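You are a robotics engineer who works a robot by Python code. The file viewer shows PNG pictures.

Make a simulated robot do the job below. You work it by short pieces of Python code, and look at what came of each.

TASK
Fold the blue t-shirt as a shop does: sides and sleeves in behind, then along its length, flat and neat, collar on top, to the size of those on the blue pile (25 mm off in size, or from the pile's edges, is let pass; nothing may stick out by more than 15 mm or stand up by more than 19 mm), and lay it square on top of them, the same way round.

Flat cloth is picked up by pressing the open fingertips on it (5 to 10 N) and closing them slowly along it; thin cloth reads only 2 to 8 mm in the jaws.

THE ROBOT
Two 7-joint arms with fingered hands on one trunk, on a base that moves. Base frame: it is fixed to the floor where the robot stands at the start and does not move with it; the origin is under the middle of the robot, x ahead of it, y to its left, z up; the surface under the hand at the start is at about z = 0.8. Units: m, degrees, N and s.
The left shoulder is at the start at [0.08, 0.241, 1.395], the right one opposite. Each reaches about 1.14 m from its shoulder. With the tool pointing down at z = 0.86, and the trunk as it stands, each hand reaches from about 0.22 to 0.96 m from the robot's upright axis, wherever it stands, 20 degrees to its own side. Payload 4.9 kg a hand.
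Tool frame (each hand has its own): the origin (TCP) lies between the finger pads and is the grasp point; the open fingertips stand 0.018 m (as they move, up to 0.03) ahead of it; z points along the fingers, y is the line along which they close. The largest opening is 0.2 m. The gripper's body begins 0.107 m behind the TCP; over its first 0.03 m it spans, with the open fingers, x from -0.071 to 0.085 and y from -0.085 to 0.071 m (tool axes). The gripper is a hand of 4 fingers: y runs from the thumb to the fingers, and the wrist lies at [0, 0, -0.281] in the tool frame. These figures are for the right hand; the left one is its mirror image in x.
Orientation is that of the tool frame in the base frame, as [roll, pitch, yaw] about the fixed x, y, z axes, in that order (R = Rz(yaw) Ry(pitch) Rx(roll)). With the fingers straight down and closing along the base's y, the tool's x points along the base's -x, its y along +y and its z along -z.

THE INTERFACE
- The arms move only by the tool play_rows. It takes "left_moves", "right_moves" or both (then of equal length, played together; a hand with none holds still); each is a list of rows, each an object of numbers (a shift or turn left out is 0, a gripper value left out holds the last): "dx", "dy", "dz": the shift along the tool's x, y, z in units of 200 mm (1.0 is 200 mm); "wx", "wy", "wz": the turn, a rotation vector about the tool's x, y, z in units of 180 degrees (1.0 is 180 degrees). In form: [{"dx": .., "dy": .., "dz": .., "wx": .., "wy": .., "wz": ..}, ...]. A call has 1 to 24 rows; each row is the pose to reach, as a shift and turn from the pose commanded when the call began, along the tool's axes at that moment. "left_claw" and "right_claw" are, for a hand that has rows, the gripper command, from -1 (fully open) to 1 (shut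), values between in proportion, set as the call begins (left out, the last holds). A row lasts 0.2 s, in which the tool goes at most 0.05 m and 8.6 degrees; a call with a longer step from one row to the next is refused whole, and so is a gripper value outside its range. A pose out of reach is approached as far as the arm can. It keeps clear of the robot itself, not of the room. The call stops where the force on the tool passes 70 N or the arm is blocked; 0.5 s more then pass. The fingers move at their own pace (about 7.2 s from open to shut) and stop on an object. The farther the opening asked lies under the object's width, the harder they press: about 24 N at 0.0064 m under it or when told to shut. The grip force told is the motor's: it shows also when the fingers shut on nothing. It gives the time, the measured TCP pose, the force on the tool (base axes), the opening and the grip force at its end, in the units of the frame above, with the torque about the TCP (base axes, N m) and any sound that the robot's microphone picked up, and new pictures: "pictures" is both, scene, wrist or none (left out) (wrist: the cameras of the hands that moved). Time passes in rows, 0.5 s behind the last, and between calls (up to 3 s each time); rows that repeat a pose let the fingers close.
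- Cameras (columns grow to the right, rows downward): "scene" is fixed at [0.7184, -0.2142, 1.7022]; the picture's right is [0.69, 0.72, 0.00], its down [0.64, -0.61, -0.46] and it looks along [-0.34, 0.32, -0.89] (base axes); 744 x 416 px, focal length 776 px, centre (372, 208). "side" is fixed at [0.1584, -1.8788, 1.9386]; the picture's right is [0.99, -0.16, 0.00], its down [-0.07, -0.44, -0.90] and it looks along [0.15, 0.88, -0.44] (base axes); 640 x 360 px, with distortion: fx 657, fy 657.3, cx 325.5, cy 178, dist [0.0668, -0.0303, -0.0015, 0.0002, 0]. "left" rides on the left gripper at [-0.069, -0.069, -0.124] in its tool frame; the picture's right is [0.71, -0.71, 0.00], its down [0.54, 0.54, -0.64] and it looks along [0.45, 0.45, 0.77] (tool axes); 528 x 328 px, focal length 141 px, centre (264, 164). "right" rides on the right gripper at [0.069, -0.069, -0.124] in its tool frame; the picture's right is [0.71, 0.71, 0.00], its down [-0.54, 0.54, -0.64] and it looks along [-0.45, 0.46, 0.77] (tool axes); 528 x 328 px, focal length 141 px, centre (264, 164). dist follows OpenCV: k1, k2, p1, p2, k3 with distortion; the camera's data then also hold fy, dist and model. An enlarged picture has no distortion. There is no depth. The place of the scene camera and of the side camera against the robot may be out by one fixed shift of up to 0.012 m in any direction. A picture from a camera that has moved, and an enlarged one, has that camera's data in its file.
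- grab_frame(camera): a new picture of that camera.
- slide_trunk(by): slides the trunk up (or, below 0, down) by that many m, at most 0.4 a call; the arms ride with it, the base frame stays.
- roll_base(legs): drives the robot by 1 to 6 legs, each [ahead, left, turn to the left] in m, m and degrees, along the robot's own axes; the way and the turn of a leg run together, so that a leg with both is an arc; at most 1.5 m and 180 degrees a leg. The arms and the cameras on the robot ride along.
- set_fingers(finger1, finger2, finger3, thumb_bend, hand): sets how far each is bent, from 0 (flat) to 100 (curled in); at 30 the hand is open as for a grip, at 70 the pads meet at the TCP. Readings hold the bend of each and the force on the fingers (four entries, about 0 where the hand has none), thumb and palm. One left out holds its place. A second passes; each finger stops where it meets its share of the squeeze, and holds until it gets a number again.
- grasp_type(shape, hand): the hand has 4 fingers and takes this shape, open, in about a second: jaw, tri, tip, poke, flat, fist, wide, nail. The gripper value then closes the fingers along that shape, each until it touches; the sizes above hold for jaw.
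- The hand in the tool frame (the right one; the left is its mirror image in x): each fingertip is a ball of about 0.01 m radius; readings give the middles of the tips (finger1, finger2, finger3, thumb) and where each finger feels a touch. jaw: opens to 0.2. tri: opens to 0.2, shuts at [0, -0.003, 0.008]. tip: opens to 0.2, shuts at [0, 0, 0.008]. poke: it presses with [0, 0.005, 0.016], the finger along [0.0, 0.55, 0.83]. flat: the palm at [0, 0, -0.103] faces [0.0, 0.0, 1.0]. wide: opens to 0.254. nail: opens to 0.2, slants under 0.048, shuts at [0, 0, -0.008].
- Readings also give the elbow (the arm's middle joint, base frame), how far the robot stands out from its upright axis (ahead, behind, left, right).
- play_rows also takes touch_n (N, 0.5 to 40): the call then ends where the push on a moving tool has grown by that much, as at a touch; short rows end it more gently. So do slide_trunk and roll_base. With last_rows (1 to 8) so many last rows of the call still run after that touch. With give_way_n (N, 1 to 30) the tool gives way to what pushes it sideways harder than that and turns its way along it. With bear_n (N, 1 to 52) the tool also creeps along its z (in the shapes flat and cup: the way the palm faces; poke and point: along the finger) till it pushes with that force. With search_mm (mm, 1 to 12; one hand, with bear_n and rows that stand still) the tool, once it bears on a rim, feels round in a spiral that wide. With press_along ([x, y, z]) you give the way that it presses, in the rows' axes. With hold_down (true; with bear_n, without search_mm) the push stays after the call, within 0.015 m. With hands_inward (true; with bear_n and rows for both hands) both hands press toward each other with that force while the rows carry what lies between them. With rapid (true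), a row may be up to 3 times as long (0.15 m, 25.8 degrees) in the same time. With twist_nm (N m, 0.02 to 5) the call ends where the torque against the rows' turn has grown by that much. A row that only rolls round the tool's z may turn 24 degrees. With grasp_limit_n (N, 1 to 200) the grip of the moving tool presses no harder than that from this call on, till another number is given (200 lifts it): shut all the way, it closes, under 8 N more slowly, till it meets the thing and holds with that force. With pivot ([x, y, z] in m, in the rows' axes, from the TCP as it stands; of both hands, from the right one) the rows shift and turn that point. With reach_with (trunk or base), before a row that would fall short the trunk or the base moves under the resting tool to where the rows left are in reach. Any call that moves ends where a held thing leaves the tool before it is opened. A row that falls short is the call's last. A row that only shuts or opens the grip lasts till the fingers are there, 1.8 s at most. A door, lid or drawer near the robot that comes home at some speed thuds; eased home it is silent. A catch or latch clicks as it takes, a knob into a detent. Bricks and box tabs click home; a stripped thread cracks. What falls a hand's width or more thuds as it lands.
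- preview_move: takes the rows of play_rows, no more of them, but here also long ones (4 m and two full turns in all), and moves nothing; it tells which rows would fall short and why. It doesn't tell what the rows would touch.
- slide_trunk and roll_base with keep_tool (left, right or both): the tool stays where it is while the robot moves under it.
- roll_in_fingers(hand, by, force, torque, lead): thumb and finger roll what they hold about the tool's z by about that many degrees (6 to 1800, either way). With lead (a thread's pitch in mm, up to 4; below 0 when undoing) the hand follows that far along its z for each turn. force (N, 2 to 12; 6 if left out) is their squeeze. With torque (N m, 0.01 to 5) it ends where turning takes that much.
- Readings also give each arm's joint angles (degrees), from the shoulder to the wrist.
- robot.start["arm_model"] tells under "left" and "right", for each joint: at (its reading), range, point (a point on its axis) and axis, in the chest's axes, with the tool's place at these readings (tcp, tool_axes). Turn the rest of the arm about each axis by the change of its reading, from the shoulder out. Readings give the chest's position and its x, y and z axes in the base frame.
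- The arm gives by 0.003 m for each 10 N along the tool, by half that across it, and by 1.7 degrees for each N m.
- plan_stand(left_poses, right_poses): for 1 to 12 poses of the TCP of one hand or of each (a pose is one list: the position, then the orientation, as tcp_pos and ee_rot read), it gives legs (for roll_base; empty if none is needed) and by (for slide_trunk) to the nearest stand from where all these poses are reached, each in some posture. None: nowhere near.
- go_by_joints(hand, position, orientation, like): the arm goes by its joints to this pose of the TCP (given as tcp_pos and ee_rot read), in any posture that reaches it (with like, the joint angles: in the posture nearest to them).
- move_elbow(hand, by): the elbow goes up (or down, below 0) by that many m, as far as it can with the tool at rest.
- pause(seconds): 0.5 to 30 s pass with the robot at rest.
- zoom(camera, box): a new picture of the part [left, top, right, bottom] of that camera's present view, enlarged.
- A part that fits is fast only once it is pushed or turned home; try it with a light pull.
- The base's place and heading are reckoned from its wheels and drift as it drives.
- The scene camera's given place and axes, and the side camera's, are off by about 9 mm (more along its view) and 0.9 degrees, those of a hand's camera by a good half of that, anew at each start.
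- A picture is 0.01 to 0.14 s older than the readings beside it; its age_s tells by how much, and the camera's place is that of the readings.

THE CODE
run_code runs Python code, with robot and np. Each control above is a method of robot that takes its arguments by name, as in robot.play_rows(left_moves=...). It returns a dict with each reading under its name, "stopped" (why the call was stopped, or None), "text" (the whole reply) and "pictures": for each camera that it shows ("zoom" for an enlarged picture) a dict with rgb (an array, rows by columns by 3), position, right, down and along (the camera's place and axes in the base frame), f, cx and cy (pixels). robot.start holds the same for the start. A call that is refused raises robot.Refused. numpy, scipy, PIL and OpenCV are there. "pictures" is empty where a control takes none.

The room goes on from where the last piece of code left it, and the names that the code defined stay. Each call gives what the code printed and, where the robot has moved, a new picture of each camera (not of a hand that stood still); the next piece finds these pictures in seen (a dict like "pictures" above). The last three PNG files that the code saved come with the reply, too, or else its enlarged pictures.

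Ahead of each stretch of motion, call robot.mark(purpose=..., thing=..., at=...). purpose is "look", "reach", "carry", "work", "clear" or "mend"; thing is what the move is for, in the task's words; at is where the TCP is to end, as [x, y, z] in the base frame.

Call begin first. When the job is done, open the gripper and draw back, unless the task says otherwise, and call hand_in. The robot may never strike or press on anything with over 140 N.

Request:
begin()

```text
The code runs in /workdir/runs/start0.
time: 0.0
left_tcp_pos: [0.556, 0.1901, 1.1207]
left_ee_rot: [179.9, -0.1, -179.9]
left_wrist_force: [0.0, 0.0, 0.0]
left_torque: [0.0, 0.0, 0.0]
left_width: 0.2
left_gripper_force: 0.0
left_shape: jaw
left_bend: [30.0, 30.0, 30.0, 30.0]
left_finger forces: [0.1, 0.0, 0.0, 0.0, 0.0, 0.0]
left_fingertips: [[-0.1099, -0.0001, 0.0081], [0.0001, 0.1103, 0.0078], [0.1095, 0.0003, 0.0087], [-0.0003, -0.1097, 0.0081]]
left_joint angles: [-64.2, 85.6, 86.1, 124.7, -88.4, -95.7, 29.8]
left_elbow: [0.311, -0.143, 1.363]
right_tcp_pos: [0.6084, -0.3823, 1.0977]
right_ee_rot: [-180.0, 0.1, -179.9]
right_wrist_force: [0.0, 0.0, 0.0]
right_torque: [0.0, 0.0, 0.0]
right_width: 0.2
right_gripper_force: 0.0
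right_shape: jaw
right_bend: [30.0, 30.0, 30.0, 30.0]
right_finger forces: [0.1, 0.0, 0.0, 0.0, 0.0, 0.0]
right_fingertips: [[0.1094, -0.0003, 0.0087], [0.0002, 0.1087, 0.0077], [-0.1093, 0.0, 0.0077], [0.0005, -0.1101, 0.0078]]
right_joint angles: [67.8, 76.6, -81.7, 113.7, 80.5, -102.6, -46.3]
right_elbow: [0.283, -0.629, 1.297]
trunk travel left (down, up): [-0.412, 0.428]
robot x, y, heading: [0.0065, 0.0008, 0.0]
stands out: [0.73, 0.3, 0.34, 0.72]
chest position: [0.0056, -0.0037, 1.3945]
chest axes: [[1.0, 0.0, -0.004], [0.0, 1.0, 0.0027], [0.004, -0.0027, 1.0]]
at 0 s; pictures: scene, right, left, side
```

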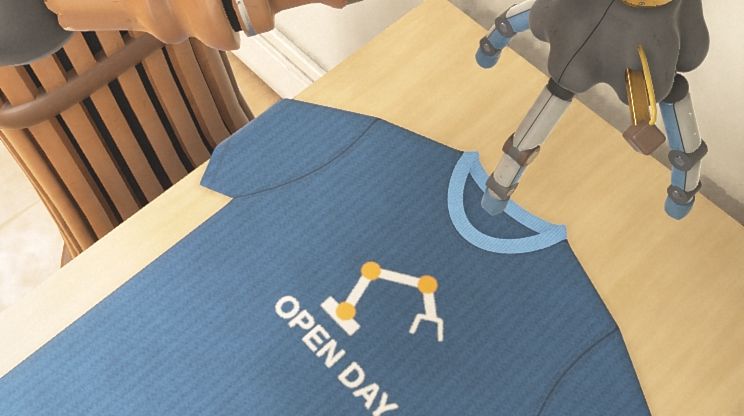

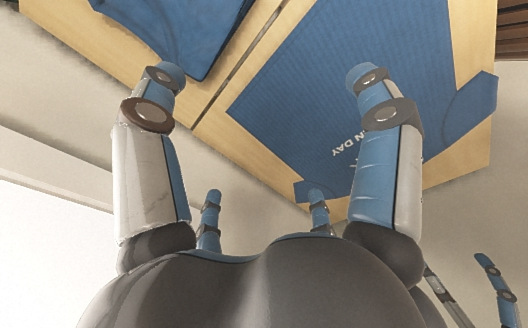

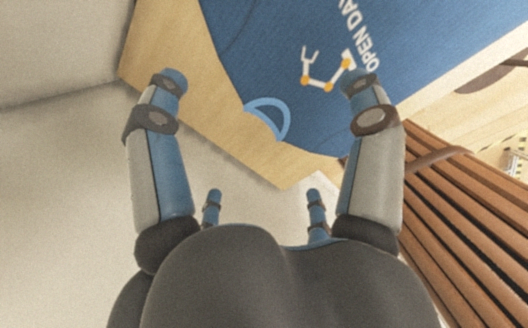

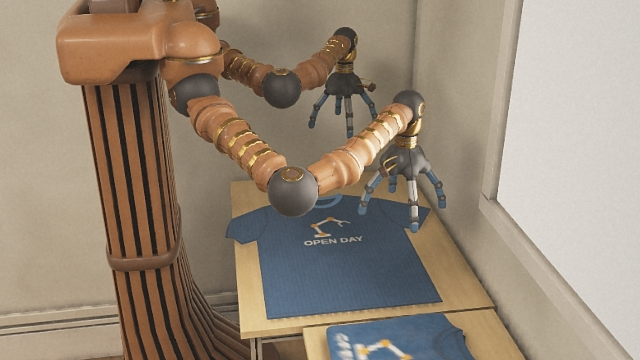

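```python
import json, os
print(robot.start.keys())
for k,v in robot.start['pictures'].items():
    print(k,{kk:(vv if kk!='rgb' else vv.shape) for kk,vv in v.items()})
print(robot.start['arm_model'])
z1=robot.zoom(camera='side',box=[210,160,530,360])
z2=robot.zoom(camera='side',box=[310,280,500,360])
print(z1['text']); print({k:v for k,v in z1['pictures']['zoom'].items() if k!='rgb'})
print(os.listdir('.'))
```

```text
dict_keys(['stopped', 'text', 'time', 'left_tcp_pos', 'left_ee_rot', 'left_wrist_force', 'left_torque', 'left_width', 'left_gripper_force', 'left_shape', 'left_bend', 'left_finger forces', 'left_fingertips', 'left_joint angles', 'left_elbow', 'right_tcp_pos', 'right_ee_rot', 'right_wrist_force', 'right_torque', 'right_width', 'right_gripper_force', 'right_shape', 'right_bend', 'right_finger forces', 'right_fingertips', 'right_joint angles', 'right_elbow', 'trunk travel left (down, up)', 'robot x, y, heading', 'stands out', 'chest position', 'chest axes', 'pictures', 'arm_model'])
scene {'position': array([ 0.7184, -0.2142,  1.7022]), 'right': array([0.6897, 0.7241, 0.    ]), 'down': array([ 0.6411, -0.6106, -0.4649]), 'along': array([-0.3366,  0.3207, -0.8853]), 'f': 776.3, 'cx': 372.0, 'cy': 208.0, 'age_s': 0.017, 'rgb': (416, 744, 3)}
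right {'position': array([ 0.5403, -0.451 ,  1.2211]), 'right': array([-7.084e-01,  7.058e-01, -4.000e-04]), 'down': array([0.5394, 0.542 , 0.6443]), 'along': array([ 0.455 ,  0.4563, -0.7647]), 'f': 141.0, 'cx': 264.0, 'cy': 164.0, 'age_s': 0.039, 'rgb': (328, 528, 3)}
left {'position': array([0.6263, 0.1207, 1.2446]), 'right': array([-7.059e-01, -7.083e-01, -4.000e-04]), 'down': array([-0.5421,  0.5399,  0.6439]), 'along': array([-0.4559,  0.4548, -0.765 ]), 'f': 141.0, 'cx': 264.0, 'cy': 164.0, 'age_s': 0.036, 'rgb': (328, 528, 3)}
side {'position': array([ 0.1584, -1.8788,  1.9386]), 'right': array([ 0.9863, -0.1648,  0.    ]), 'down': array([-0.0732, -0.438 , -0.896 ]), 'along': array([ 0.1476,  0.8837, -0.4441]), 'f': 657.0, 'cx': 325.5, 'cy': 178.0, 'fy': 657.3, 'dist': array([ 0.0668, -0.0303, -0.0015,  0.0002,  0.    ]), 'model': 'radial', 'age_s': 0.022, 'rgb': (360, 640, 3)}
{'left': {'at': [-64.22, 85.61, 86.1, 124.73, -88.43, -95.72, 29.84], 'range': [[-107.0, 107.0], [-66.0, 124.0], [-147.0, 147.0], [2.0, 147.0], [-164.0, 164.0], [-115.0, 115.0], [-172.0, 172.0]], 'point': [[0.074, 0.245, 0.1101], [0.0744, 0.2447, -0.0002], [0.1326, 0.1242, -0.0099], [0.3058, -0.1391, -0.0297], [0.4068, -0.0454, -0.0174], [0.5452, 0.1973, 0.0104], [0.5456, 0.197, -0.0596]], 'axis': [[-0.004, 0.0027, 1.0], [-0.9004, -0.435, -0.0024], [-0.434, 0.898, 0.0724], [-0.0321, -0.0957, 0.9949], [-0.4928, -0.8645, -0.0991], [0.8684, -0.4959, 0.0079], [-0.0065, 0.0045, 1.0]], 'slides': [False, False, False, False, False, False, False], 'tcp': [0.547, 0.1961, -0.2703], 'tool_axes': [[-1.0, -0.0019, -0.0065], [-0.0019, 1.0, -0.0045], [0.0065, -0.0045, -1.0]]}, 'right': {'at': [67.77, 76.64, -81.71, 113.66, 80.55, -102.64, -46.3], 'range': [[-107.0, 107.0], [-66.0, 124.0], [-147.0, 147.0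], [2.0, 147.0], [-164.0, 164.0], [-115.0, 115.0], [-172.0, 172.0]], 'point': [[0.074, -0.2369, 0.1114], [0.0744, -0.2372, 0.0011], [0.1239, -0.3581, -0.0294], [0.2778, -0.626, -0.0946], [0.4, -0.5651, -0.0714], [0.597, -0.3751, -0.0091], [0.5976, -0.3754, -0.0791]], 'axis': [[0.004, -0.0027, -1.0], [-0.9257, -0.3783, -0.0027], [0.369, -0.9013, -0.2271], [-0.0508, -0.2636, 0.9633], [0.7019, 0.6767, 0.2222], [0.6924, -0.7214, 0.0097], [0.0092, -0.0046, -0.9999]], 'slides': [False, False, False, False, False, False, False], 'tcp': [0.5996, -0.3764, -0.2898], 'tool_axes': [[-1.0, -0.0022, -0.0092], [-0.0021, 1.0, -0.0046], [0.0092, -0.0046, -0.9999]]}}
1.80 times; it has an f, cx and cy of its own
{'position': array([ 0.1584, -1.8788,  1.9386]), 'right': array([ 0.9863, -0.1648,  0.    ]), 'down': array([-0.0732, -0.438 , -0.896 ]), 'along': array([ 0.1476,  0.8837, -0.4441]), 'f': 1182.2, 'cx': 240.8, 'cy': 32.2, 'age_s': 0.022}
['now.json', '.link', '.new', '.mark', '.shown', 'printed.txt', 'pics']
at 0 s; pictures: 002_zoom.png, 003_zoom.png
```

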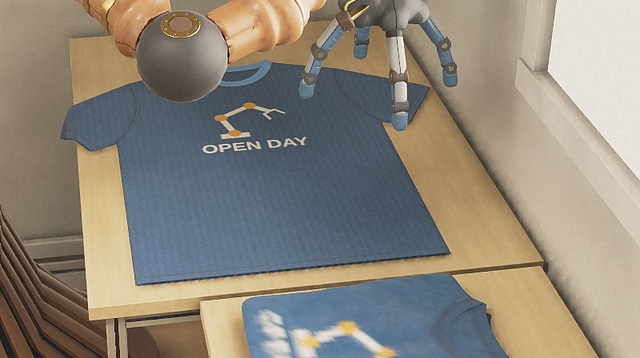

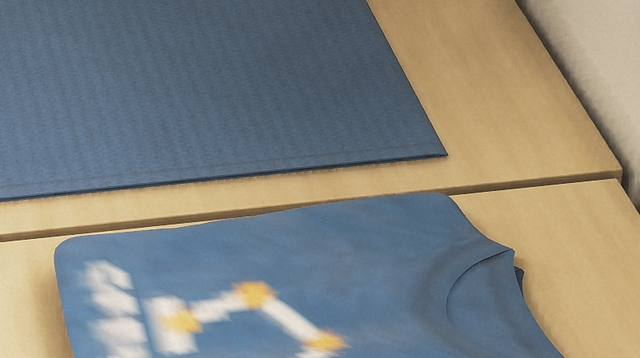

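```python
import cv2
from PIL import Image
from scipy.spatial.transform import Rotation as Rot
def proj(c,P):
    P=np.asarray(P,float); d=P-c['position']
    x=d@c['right']; y=d@c['down']; z=d@c['along']
    x=x/z; y=y/z
    if 'dist' in c and c['dist'] is not None:
        k1,k2,p1,p2,k3=c['dist']; r2=x*x+y*y
        f=1+k1*r2+k2*r2*r2+k3*r2**3
        x,y=x*f+2*p1*x*y+p2*(r2+2*x*x), y*f+p1*(r2+2*y*y)+2*p2*x*y
    u=c['cx']+c['f']*x; v=c['cy']+c.get('fy',c['f'])*y
    u=np.where(z>0.01,u,-1e4); v=np.where(z>0.01,v,-1e4)
    return np.stack([u,v],-1)
def ray(c,u,v):
    x=(u-c['cx'])/c['f']; y=(v-c['cy'])/c.get('fy',c['f'])
    if 'dist' in c and c['dist'] is not None:
        p=cv2.undistortPoints(np.array([[[x,y]]],float),np.eye(3),np.array(c['dist'],float))[0,0]; x,y=p
    d=c['along']+x*c['right']+y*c['down']; return d/np.linalg.norm(d)
def bp(c,u,v,z=0.8):
    d=ray(c,u,v); t=(z-c['position'][2])/d[2]; return c['position']+t*d
def ortho(c,xr,yr,z=0.8,res=0.001,grid=0.05):
    # picture up=+x, left=+y
    xs=np.arange(xr[1],xr[0],-res); ys=np.arange(yr[1],yr[0],-res)
    X,Y=np.meshgrid(xs,ys,indexing='ij')
    P=np.stack([X,Y,np.full_like(X,z)],-1)
    uv=proj(c,P).astype(np.float32)
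    im=cv2.remap(np.ascontiguousarray(c['rgb']),uv[...,0]-0.5,uv[...,1]-0.5,cv2.INTER_CUBIC)
    im=im.copy()
    if grid:
        ov=im.copy()
        for x in np.arange(np.ceil(xr[0]/grid)*grid,xr[1],grid):
            r=int(round((xr[1]-x)/res)); cv2.line(ov,(0,r),(im.shape[1],r),(255,0,0),1)
        for y in np.arange(np.ceil(yr[0]/grid)*grid,yr[1],grid):
            q=int(round((yr[1]-y)/res)); cv2.line(ov,(q,0),(q,im.shape[0]),(255,0,0),1)
        im=cv2.addWeighted(ov,0.3,im,0.7,0)
        for x in np.arange(np.ceil(xr[0]/grid)*grid,xr[1],grid):
            r=int(round((xr[1]-x)/res)); cv2.putText(im,'%.2f'%x,(2,r-2),0,0.4,(255,255,0),1)
        for y in np.arange(np.ceil(yr[0]/grid)*grid,yr[1],grid):
            q=int(round((yr[1]-y)/res)); cv2.putText(im,'%.2f'%y,(q-15,12),0,0.36,(255,255,0),1)
    return im
def save(im,n): Image.fromarray(im).save(n)
S=robot.start['pictures']
zs=robot.zoom(camera='side',box=[210,160,530,360])['pictures']['zoom']
save(ortho(zs,(0.15,1.1),(-0.95,0.5),res=0.00125),'o_side.png')
save(ortho(S['scene'],(0.15,1.1),(-0.95,0.5),res=0.00125),'o_scene.png')
save(ortho(S['right'],(0.15,1.1),(-0.95,0.5),res=0.00125),'o_right.png')
```

```text
at 0 s; pictures: o_side.png, o_scene.png, o_right.png
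```

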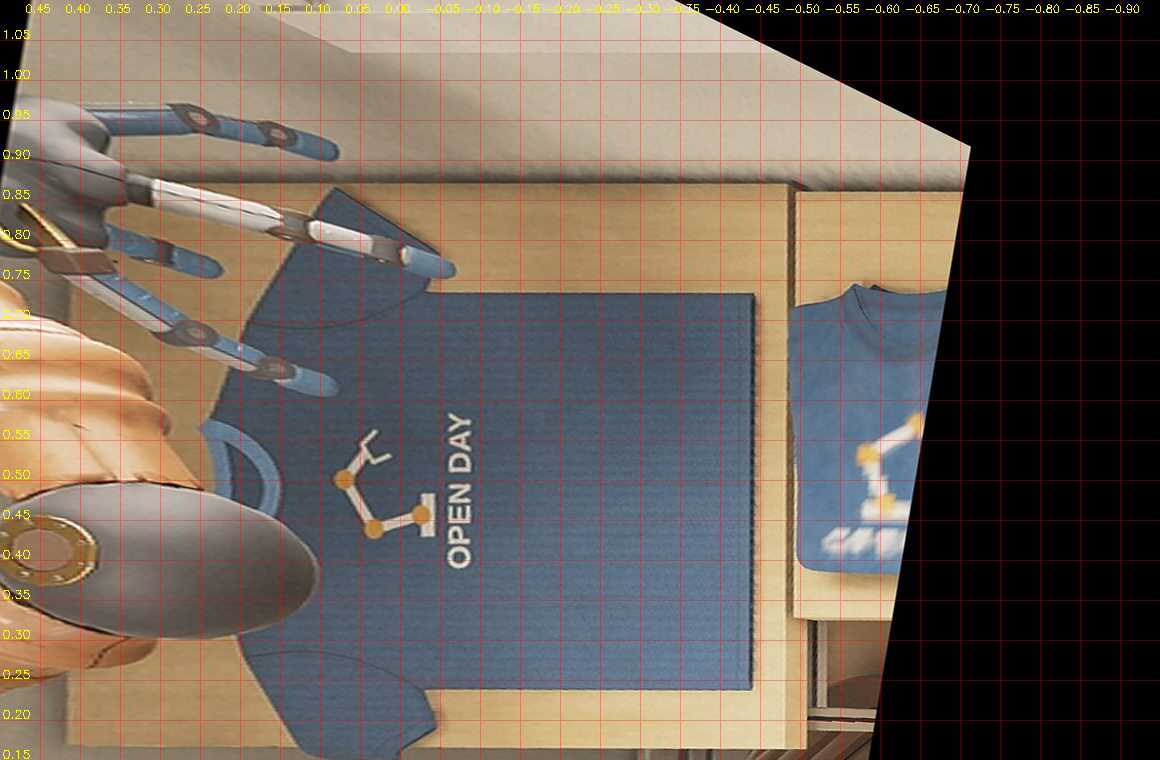

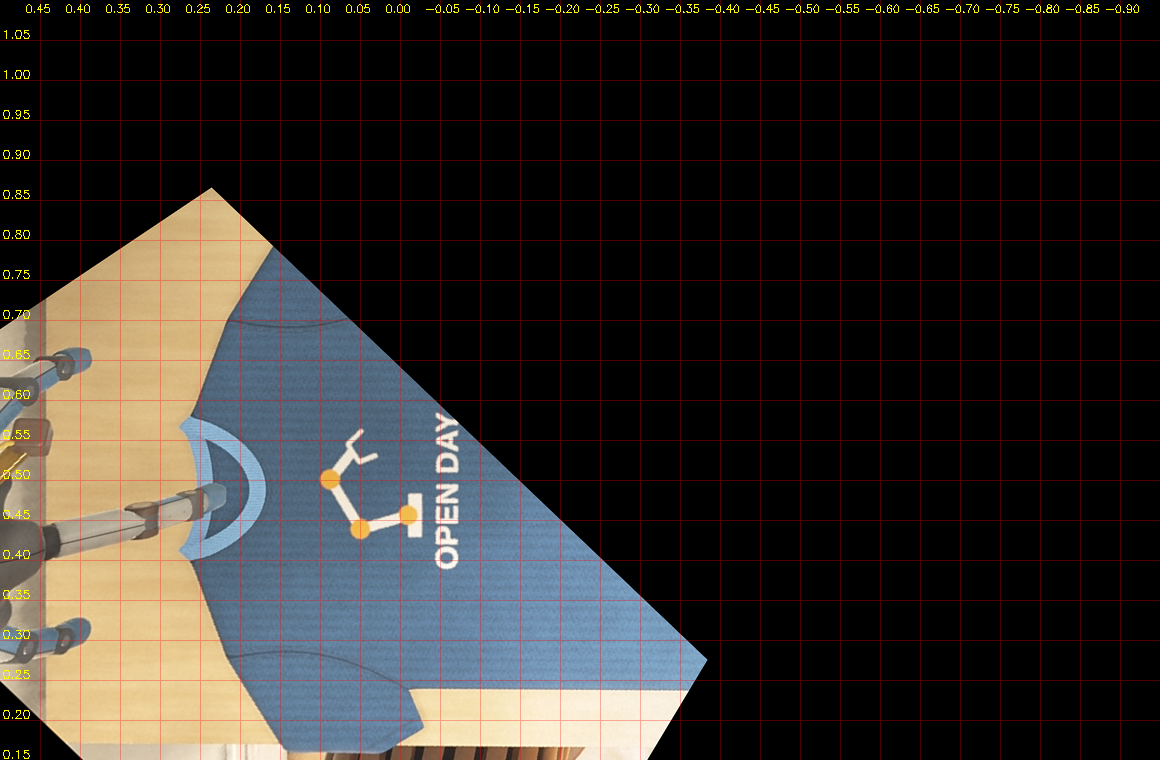

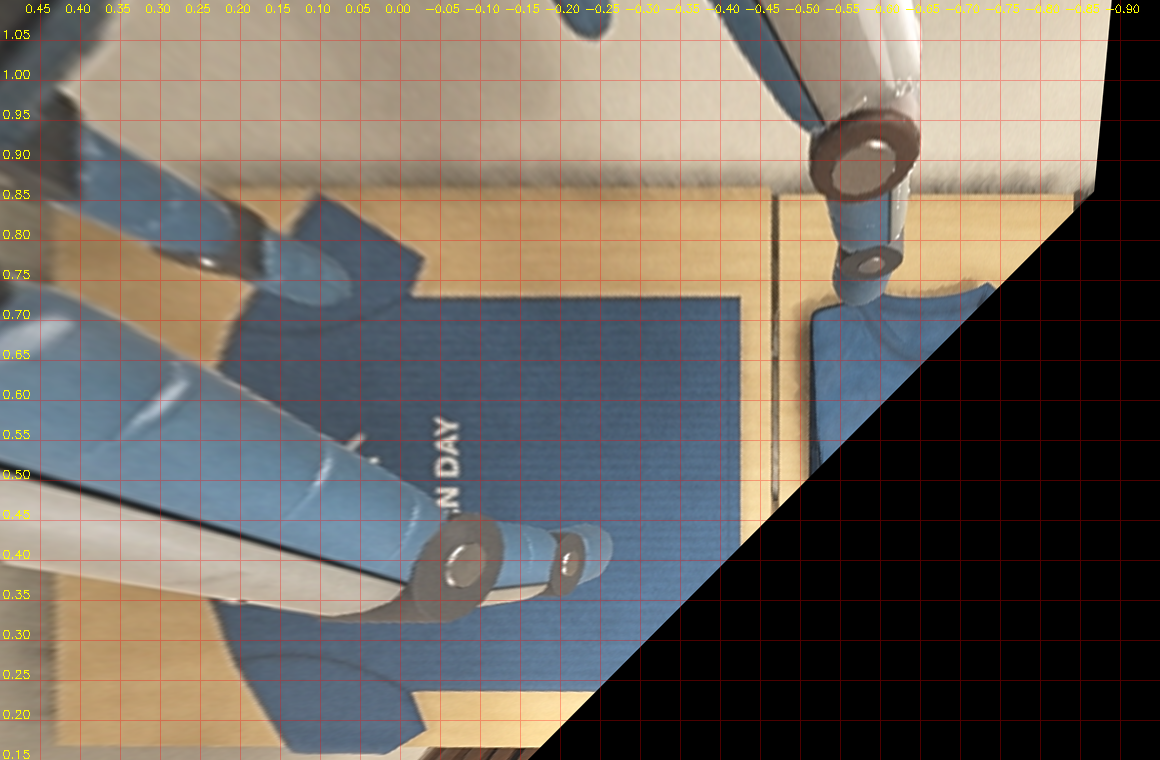

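```python
import time
a=robot.zoom(camera='scene',box=[180,80,400,220])['pictures']['zoom']
b=robot.zoom(camera='side',box=[215,195,315,255])['pictures']['zoom']
c=robot.zoom(camera='right',box=[60,0,280,140])['pictures']['zoom']
```

```text
at 0 s; pictures: 005_zoom.png, 006_zoom.png, 007_zoom.png
```

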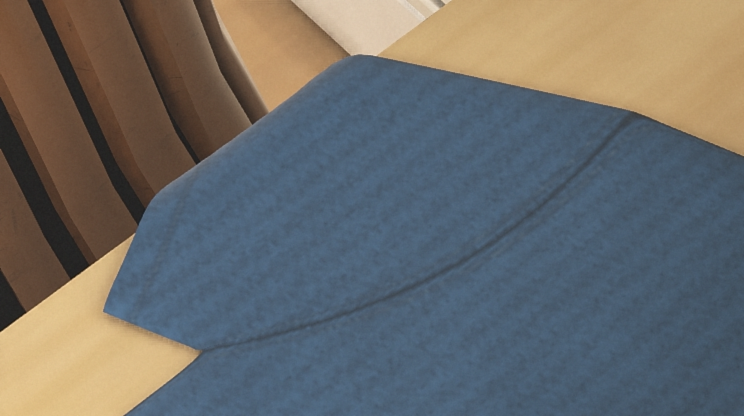

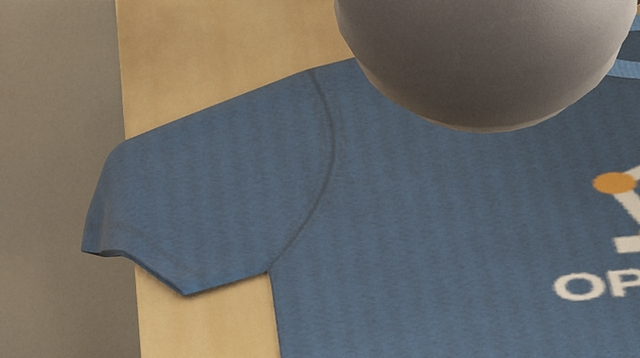

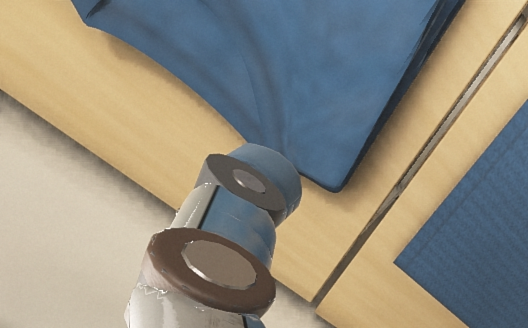

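```python
SZ={'scene':(744,416),'side':(640,360),'left':(528,328),'right':(528,328)}
def tiles(cam,box=None,k=3):
    W,H=SZ[cam]
    if box is None: box=[0,0,W,H]
    tw,th=W/k,H/k
    nx=max(1,int(np.ceil((box[2]-box[0]-tw)/(tw*0.9)))+1); ny=max(1,int(np.ceil((box[3]-box[1]-th)/(th*0.9)))+1)
    out=[]
    for u in np.linspace(box[0],max(box[0],box[2]-tw),nx):
        for v in np.linspace(box[1],max(box[1],box[3]-th),ny):
            u=min(u,W-tw); v=min(v,H-th)
            out.append(robot.zoom(camera=cam,box=[int(u),int(v),int(u+tw),int(v+th)])['pictures']['zoom'])
    return out
def addgrid(im,xr,yr,res,grid=0.05):
    ov=im.copy()
    for x in np.arange(np.ceil(xr[0]/grid)*grid,xr[1],grid):
        r=int(round((xr[1]-x)/res)); cv2.line(ov,(0,r),(im.shape[1],r),(255,0,0),1)
    for y in np.arange(np.ceil(yr[0]/grid)*grid,yr[1],grid):
        q=int(round((yr[1]-y)/res)); cv2.line(ov,(q,0),(q,im.shape[0]),(255,0,0),1)
    im=cv2.addWeighted(ov,0.3,im,0.7,0)
    for x in np.arange(np.ceil(xr[0]/grid)*grid,xr[1],grid):
        r=int(round((xr[1]-x)/res)); cv2.putText(im,'%.2f'%x,(2,r-2),0,0.4,(255,255,0),1)
    for y in np.arange(np.ceil(yr[0]/grid)*grid,yr[1],grid):
        q=int(round((yr[1]-y)/res)); cv2.putText(im,'%.2f'%y,(q-15,12),0,0.36,(255,255,0),1)
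    return im
def mosaic(T,xr,yr,z=0.8,res=0.001,grid=0.05):
    xs=np.arange(xr[1],xr[0],-res); ys=np.arange(yr[1],yr[0],-res)
    X,Y=np.meshgrid(xs,ys,indexing='ij'); P=np.stack([X,Y,np.full_like(X,z)],-1)
    acc=np.zeros(X.shape+(3,)); ws=np.zeros(X.shape)
    for c in T:
        uv=proj(c,P).astype(np.float32); h,w=c['rgb'].shape[:2]
        wt=np.clip(np.minimum(np.minimum(uv[...,0]-1,w-1-uv[...,0]),np.minimum(uv[...,1]-1,h-1-uv[...,1])),0,30)
        im=cv2.remap(np.ascontiguousarray(c['rgb']),uv[...,0]-0.5,uv[...,1]-0.5,cv2.INTER_LINEAR)
        acc+=im*wt[...,None]; ws+=wt
    im=(acc/np.maximum(ws,1e-6)[...,None]).astype(np.uint8)
    return addgrid(im,xr,yr,res,grid) if grid else im
def flat(T,cam,k=3):
    # all tiles into one enlarged pinhole picture
    c0=dict(T[0]); W,H=SZ[cam]; s=robot.start['pictures'][cam]
    c0['f']=s['f']*k; c0['cx']=s['cx']*k; c0['cy']=s['cy']*k
    U,V=np.meshgrid(np.arange(W*k)+.5,np.arange(H*k)+.5)
    acc=np.zeros(U.shape+(3,),np.float32); ws=np.zeros(U.shape,np.float32)
    for c in T:
        u=((U-c0['cx'])/c0['f']*c['f']+c['cx']).astype(np.float32); v=((V-c0['cy'])/c0['f']*c['f']+c['cy']).astype(np.float32)
        h,w=c['rgb'].shape[:2]
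        wt=np.clip(np.minimum(np.minimum(u,w-u),np.minimum(v,h-v)),0,30)
        acc+=cv2.remap(np.ascontiguousarray(c['rgb']),u-.5,v-.5,cv2.INTER_LINEAR,borderMode=cv2.BORDER_REPLICATE)*wt[...,None]; ws+=wt
    c0['rgb']=(acc/np.maximum(ws,1e-6)[...,None]).astype(np.uint8); return c0
t=time.time()
H0={}
H0['right']=flat(tiles('right',k=3),'right'); print(time.time()-t)
H0['left']=flat(tiles('left',k=3),'left')
H0['side']=flat(tiles('side',[200,20,540,360],k=4),'side',4)
H0['scene']=flat(tiles('scene',k=2),'scene',2)
print(time.time()-t)
save(H0['right']['rgb'],'h_right.png'); save(H0['left']['rgb'],'h_left.png'); save(H0['side']['rgb'][80:,800:2160],'h_side.png')
```

```text
5.538407564163208
24.199657201766968
at 0 s; pictures: h_right.png, h_left.png, h_side.png
```

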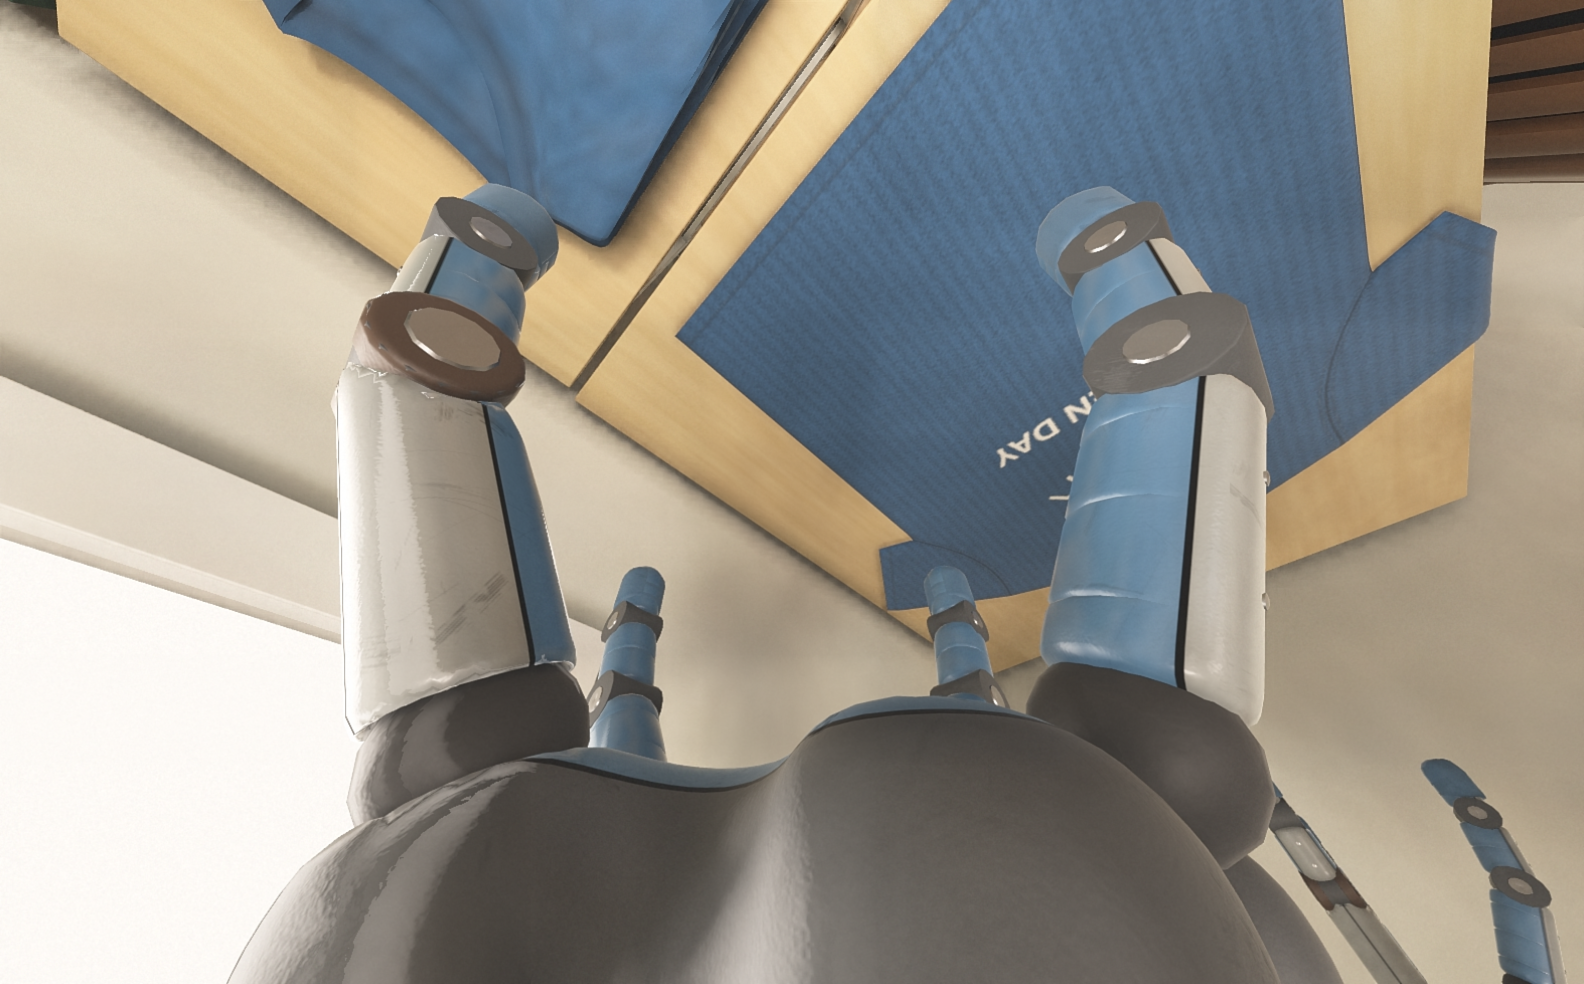

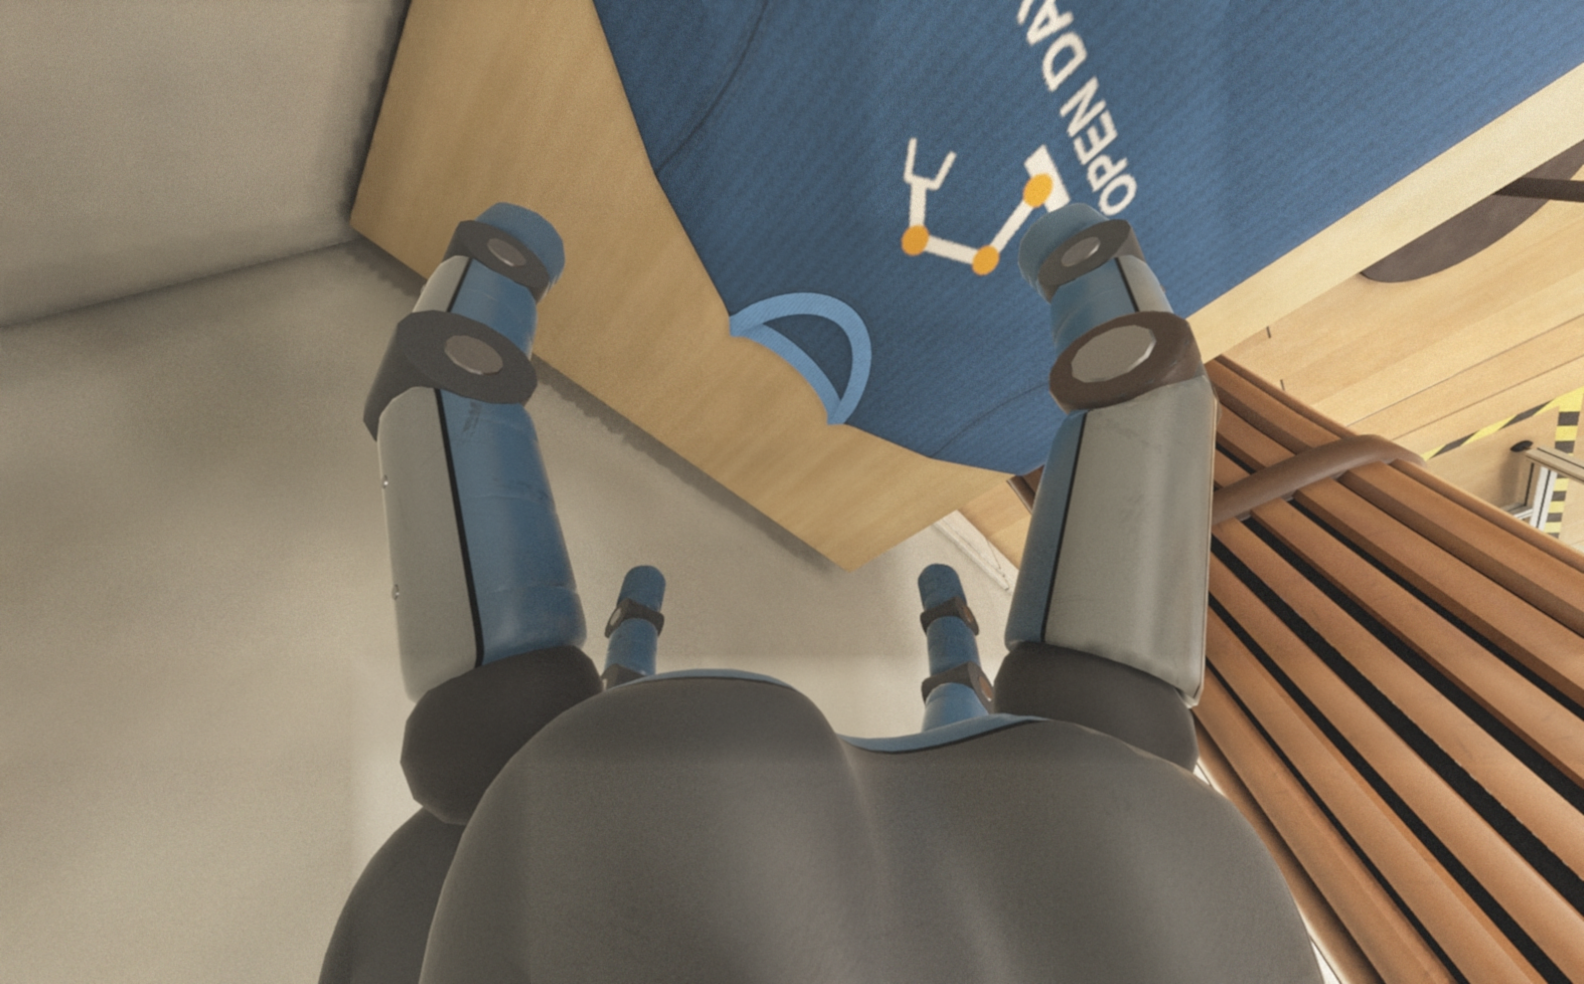

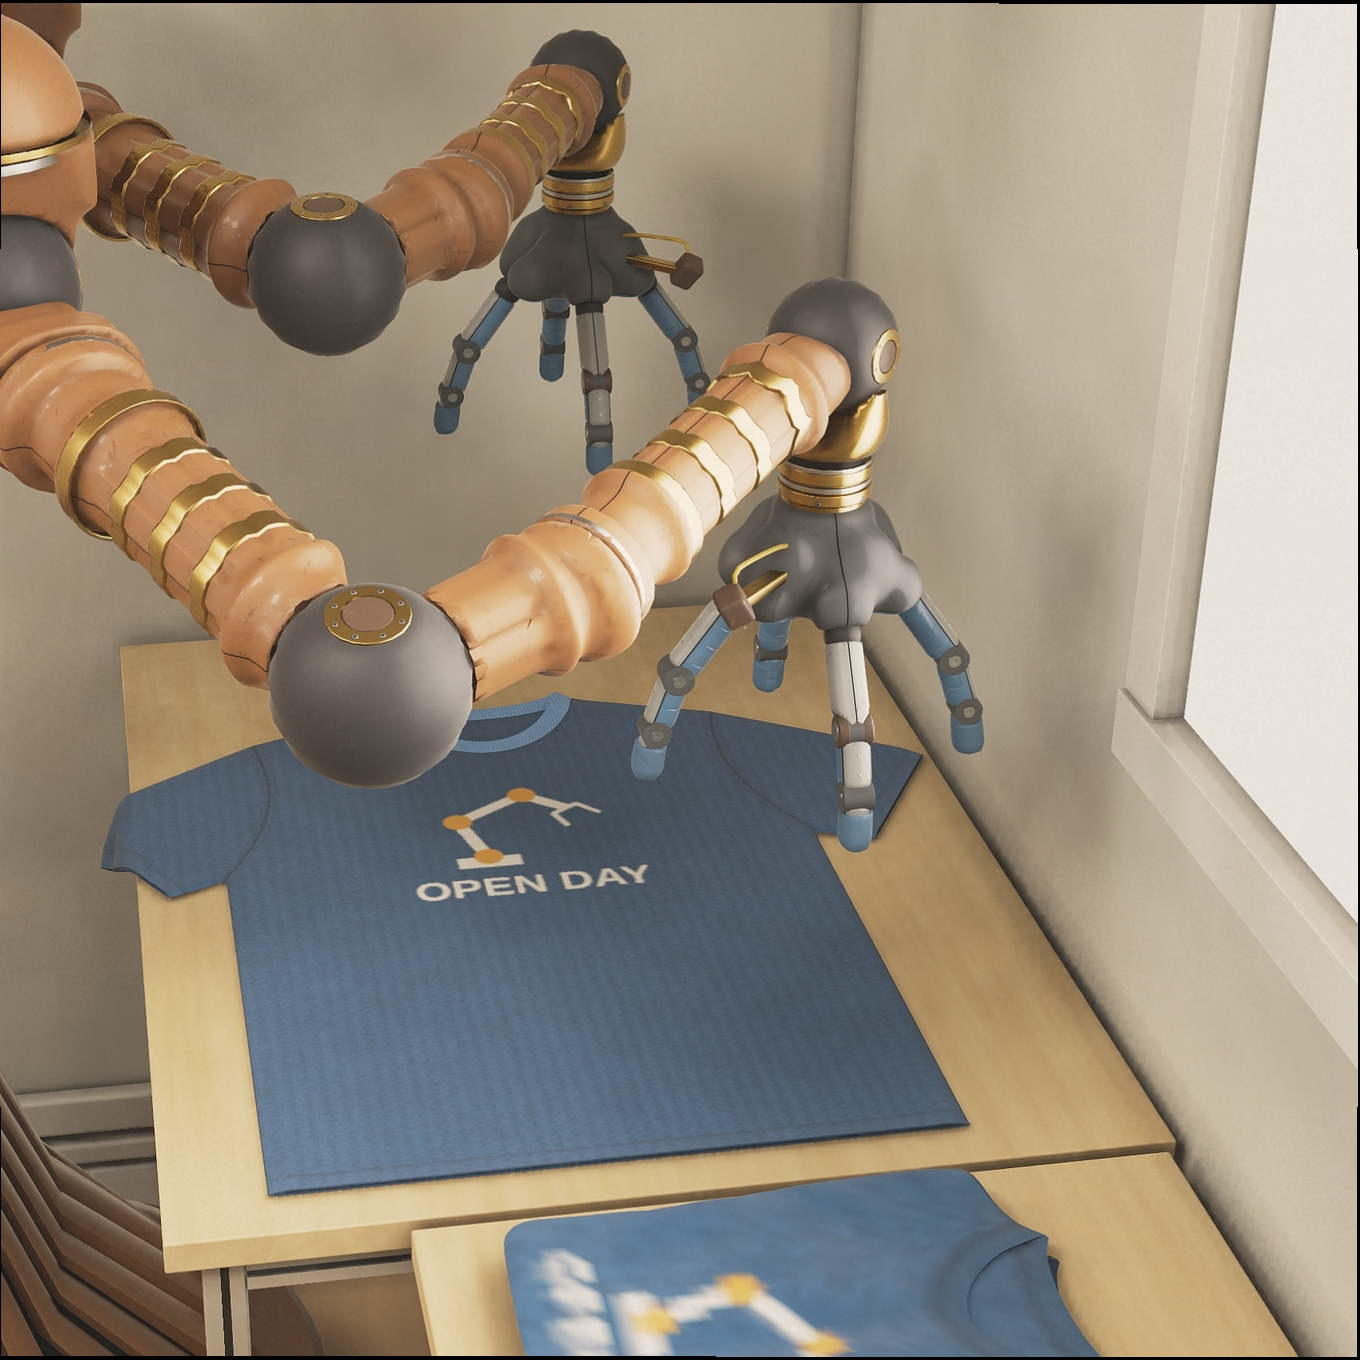

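```python
save(H0['scene']['rgb'],'h_scene.png')
```

```text
at 0 s; pictures: h_scene.png
```

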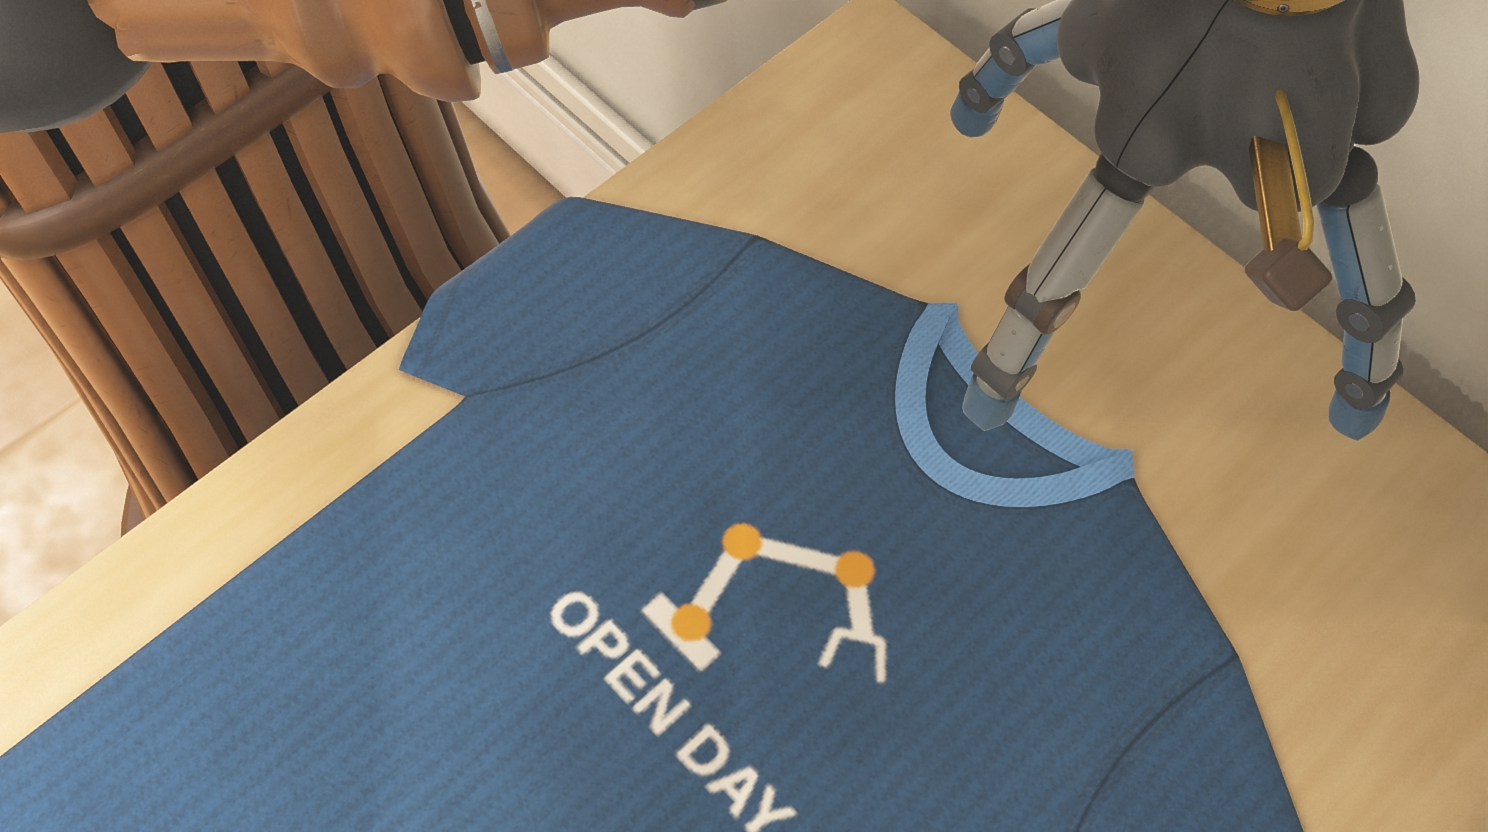

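```python
from scipy.optimize import least_squares
def Rm(rpy): return Rot.from_euler('xyz',rpy,degrees=True).as_matrix()
def adj(c,p):
    # p: shift in camera axes (m), turn in camera axes (rad)
    A=np.stack([c['right'],c['down'],c['along']],1); U,_,Vt=np.linalg.svd(A); A=U@Vt
    d=dict(c); d['position']=c['position']+A@p[:3]; B=A@Rot.from_rotvec(p[3:]).as_matrix()
    d['right'],d['down'],d['along']=B.T; return d
o=lambda u,v:(u+800,v+80)
obs={'side':dict(d1=o(521,795),d2=o(457,822),d3=o(489,856),hn=o(268,1193),hf=o(969,1123),an=o(227,882),sln=o(173,897),stf=o(922,754),af=o(817,832),shf=o(709,711),shn=o(254,747),Tnp=o(120,647),Tnm=o(163,1247),Tfm=o(1175,1143),Ufp=o(1171,1153),Unp=o(412,1232)),
'right':dict(hf=(677,335),an=(1372,271),sln=(1446,211),shn=(1346,443),af=(912,540),slf=(880,549),stf=(887,610),shf=(1012,595),Tnp=(1467,495),Tfm=(577,402),Ufp=(570,387),Ufm=(60,34)),
'left':dict(d1=(915,241),d2=(985,260),d3=(1037,190),shf=(656,175),shn=(925,457),Tnp=(848,570),Tfp=(350,220),cf=(731,332),cn=(832,425)),
'scene':dict(d1=(855,569),d2=(742,541),d3=(691,622),shf=(1238,654),shn=(757,235),an=(465,396),sln=(399,369),cf=(1133,451),cn=(957,303))}
st=robot.start
def tipsW(r,h): return np.array(r[h+'_tcp_pos'])+np.array(r[h+'_fingertips'])@Rm(r[h+'_ee_rot']).T
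tl=np.array(st['left_tcp_pos'])+np.array([[.11,0,.008],[0,.11,.008],[-.11,0,.008],[0,-.11,.008]])@Rm(st['left_ee_rot']).T
tr=np.array(st['right_tcp_pos'])+np.array([[.11,0,.008],[0,.11,.008],[-.11,0,.008],[0,-.11,.008]])@Rm(st['right_ee_rot']).T
fixed=[('side',tr[0],o(647,765)),('side',tr[1],o(767,678)),('side',tr[2],o(967,738)),('side',tr[3],o(854,835)),('side',tl[0],o(446,421)),('side',tl[1],o(551,369)),('side',tl[3],o(599,460)),
('scene',tl[0],(972,116)),('scene',tl[3],(988,408)),('scene',tl[2],(1356,415)),
('right',tr[2],(643,584)),('right',tr[1],(944,583)),('left',tl[1],(644,583)),('left',tl[0],(938,582)),
('right',tr[3],(510,228)),('right',tr[0],(1084,231)),('left',tl[2],(518,247)),('left',tl[3],(1067,247))]
names=sorted({n for c in obs for n in obs[c]}); cams=list(obs)
x0=[]
for n in names:
    c=[c for c in cams if n in obs[c]][0]; x0+=list(bp(H0[c],*obs[c][n])[:2])
x0=np.r_[np.zeros(24),0.8,x0]
def zof(n,zt): return zt if n[0] in 'TU' else zt+0.004
def res(x):
    C={c:adj(H0[c],x[6*i:6*i+6]) for i,c in enumerate(cams)}; zt=x[24]; r=[]
    for c in cams:
        for n,uv in obs[c].items():
            j=names.index(n); r+=list((proj(C[c],np.r_[x[25+2*j:27+2*j],zof(n,zt)])-uv)/1.5)
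    for c,P,uv in fixed: r+=list((proj(C[c],P)-uv)/(3 if c in('side','scene') else 6))
    for i,c in enumerate(cams):
        s=1 if c in('side','scene') else .55
        r+=list(x[6*i:6*i+3]/(.009*s))+list(x[6*i+3:6*i+6]/(np.radians(.6)*s))
    return np.array(r)
sol=least_squares(res,x0); x=sol.x
print('rms',np.sqrt(np.mean(sol.fun**2)),'zt',x[24])
CAL={c:x[6*i:6*i+6] for i,c in enumerate(cams)}
for c in cams: print(c,np.round(CAL[c][:3]*1000,1),np.round(np.degrees(CAL[c][3:]),2))
for j,n in enumerate(names): print(n,np.round(x[25+2*j:27+2*j],4))
for c,P,uv in fixed: print(c,np.round(proj(adj(H0[c],CAL[c]),P)-uv,1))
```

```text
rms 0.5737447258840832 zt 0.7942317770363296
side [-2.3 -4.1  2. ] [ 0.1  -0.2  -0.15]
right [-1.   0.6 -1.6] [-0.09  0.09  0.04]
left [-0.2  1.  -7.3] [-0.31  0.2  -0.06]
scene [ 0.  -5.1  8.3] [-0.03 -0.25 -0.29]
Tfm [ 0.8711 -0.4607]
Tfp [0.8698 0.448 ]
Tnm [ 0.1576 -0.4619]
Tnp [0.1593 0.447 ]
Ufm [ 0.8616 -0.8464]
Ufp [ 0.8624 -0.4734]
Unp [ 0.324  -0.4731]
af [ 0.733  -0.0103]
an [ 0.2315 -0.0102]
cf [0.559  0.2787]
cn [0.4026 0.2781]
d1 [0.4935 0.0906]
d2 [0.4318 0.0522]
d3 [ 0.4499 -0.0073]
hf [ 0.7305 -0.4236]
hn [ 0.2313 -0.4212]
shf [0.6914 0.2198]
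shn [0.2703 0.2186]
slf [ 0.7791 -0.0267]
sln [ 0.185  -0.0288]
stf [0.8628 0.1068]
side [ 1.1 -0.7]
side [ 0.3 -0.9]
side [-0.9  0.3]
side [ 0.6 -1. ]
side [1.3 0.2]
side [ 0.4 -0.1]
side [0.4 2.7]
scene [ 1.5 -0.4]
scene [-0.2 -1.8]
scene [-1.6  0.3]
right [-2.6  2.7]
right [3.1 3.2]
left [-0.5  0.4]
left [1.8 1.6]
right [-2.5  0.9]
right [-0.5 -1.9]
left [ 4.  -1.9]
left [-3.5 -0.2]
at 0 s; pictures: none, as the robot has not moved
```

```python
def tri(L):
    A=np.zeros((3,3)); b=np.zeros(3)
    for c,uv in L:
        d=ray(c,*uv); M=np.eye(3)-np.outer(d,d); A+=M; b+=M@c['position']
    P=np.linalg.solve(A,b); return P,[np.round(proj(c,P)-uv,1) for c,uv in L]
C0={c:adj(H0[c],CAL[c]) for c in cams}
print(tri([(C0['side'],o(968,1172)),(C0['right'],(603,241))]))
for z in (0.82,0.83,0.84):
    print(z,[np.round(bp(C0['side'],*o(*p),z),3) for p in [(968,1172),(1046,1236),(507,1228),(520,1350),(738,1287),(655,1322),(824,1347)]],np.round(bp(C0['right'],283,33,z),3))
save(ortho(C0['side'],(0.3,0.9),(-0.87,-0.42),z=0.83,res=0.0007),'p1.png')
save(ortho(C0['right'],(0.3,0.9),(-0.87,-0.42),z=0.83,res=0.0007),'p2.png')
```

```text
(array([ 0.69687637, -0.51330285,  0.82852591]), [array([-1.5,  0.6]), array([-0.9,  1. ])])
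0.82 [array([ 0.702, -0.502,  0.82 ]), array([ 0.732, -0.575,  0.82 ]), array([ 0.383, -0.511,  0.82 ]), array([ 0.372, -0.628,  0.82 ]), array([ 0.519, -0.592,  0.82 ]), array([ 0.46 , -0.616,  0.82 ]), array([ 0.559, -0.655,  0.82 ])] [ 0.739 -0.721  0.82 ]
0.83 [array([ 0.697, -0.515,  0.83 ]), array([ 0.726, -0.587,  0.83 ]), array([ 0.381, -0.523,  0.83 ]), array([ 0.37 , -0.639,  0.83 ]), array([ 0.516, -0.603,  0.83 ]), array([ 0.457, -0.627,  0.83 ]), array([ 0.555, -0.666,  0.83 ])] [ 0.734 -0.714  0.83 ]
0.84 [array([ 0.692, -0.527,  0.84 ]), array([ 0.721, -0.598,  0.84 ]), array([ 0.379, -0.535,  0.84 ]), array([ 0.368, -0.65 ,  0.84 ]), array([ 0.513, -0.615,  0.84 ]), array([ 0.454, -0.638,  0.84 ]), array([ 0.552, -0.677,  0.84 ])] [ 0.729 -0.707  0.84 ]
at 0 s; pictures: p1.png, p2.png
```

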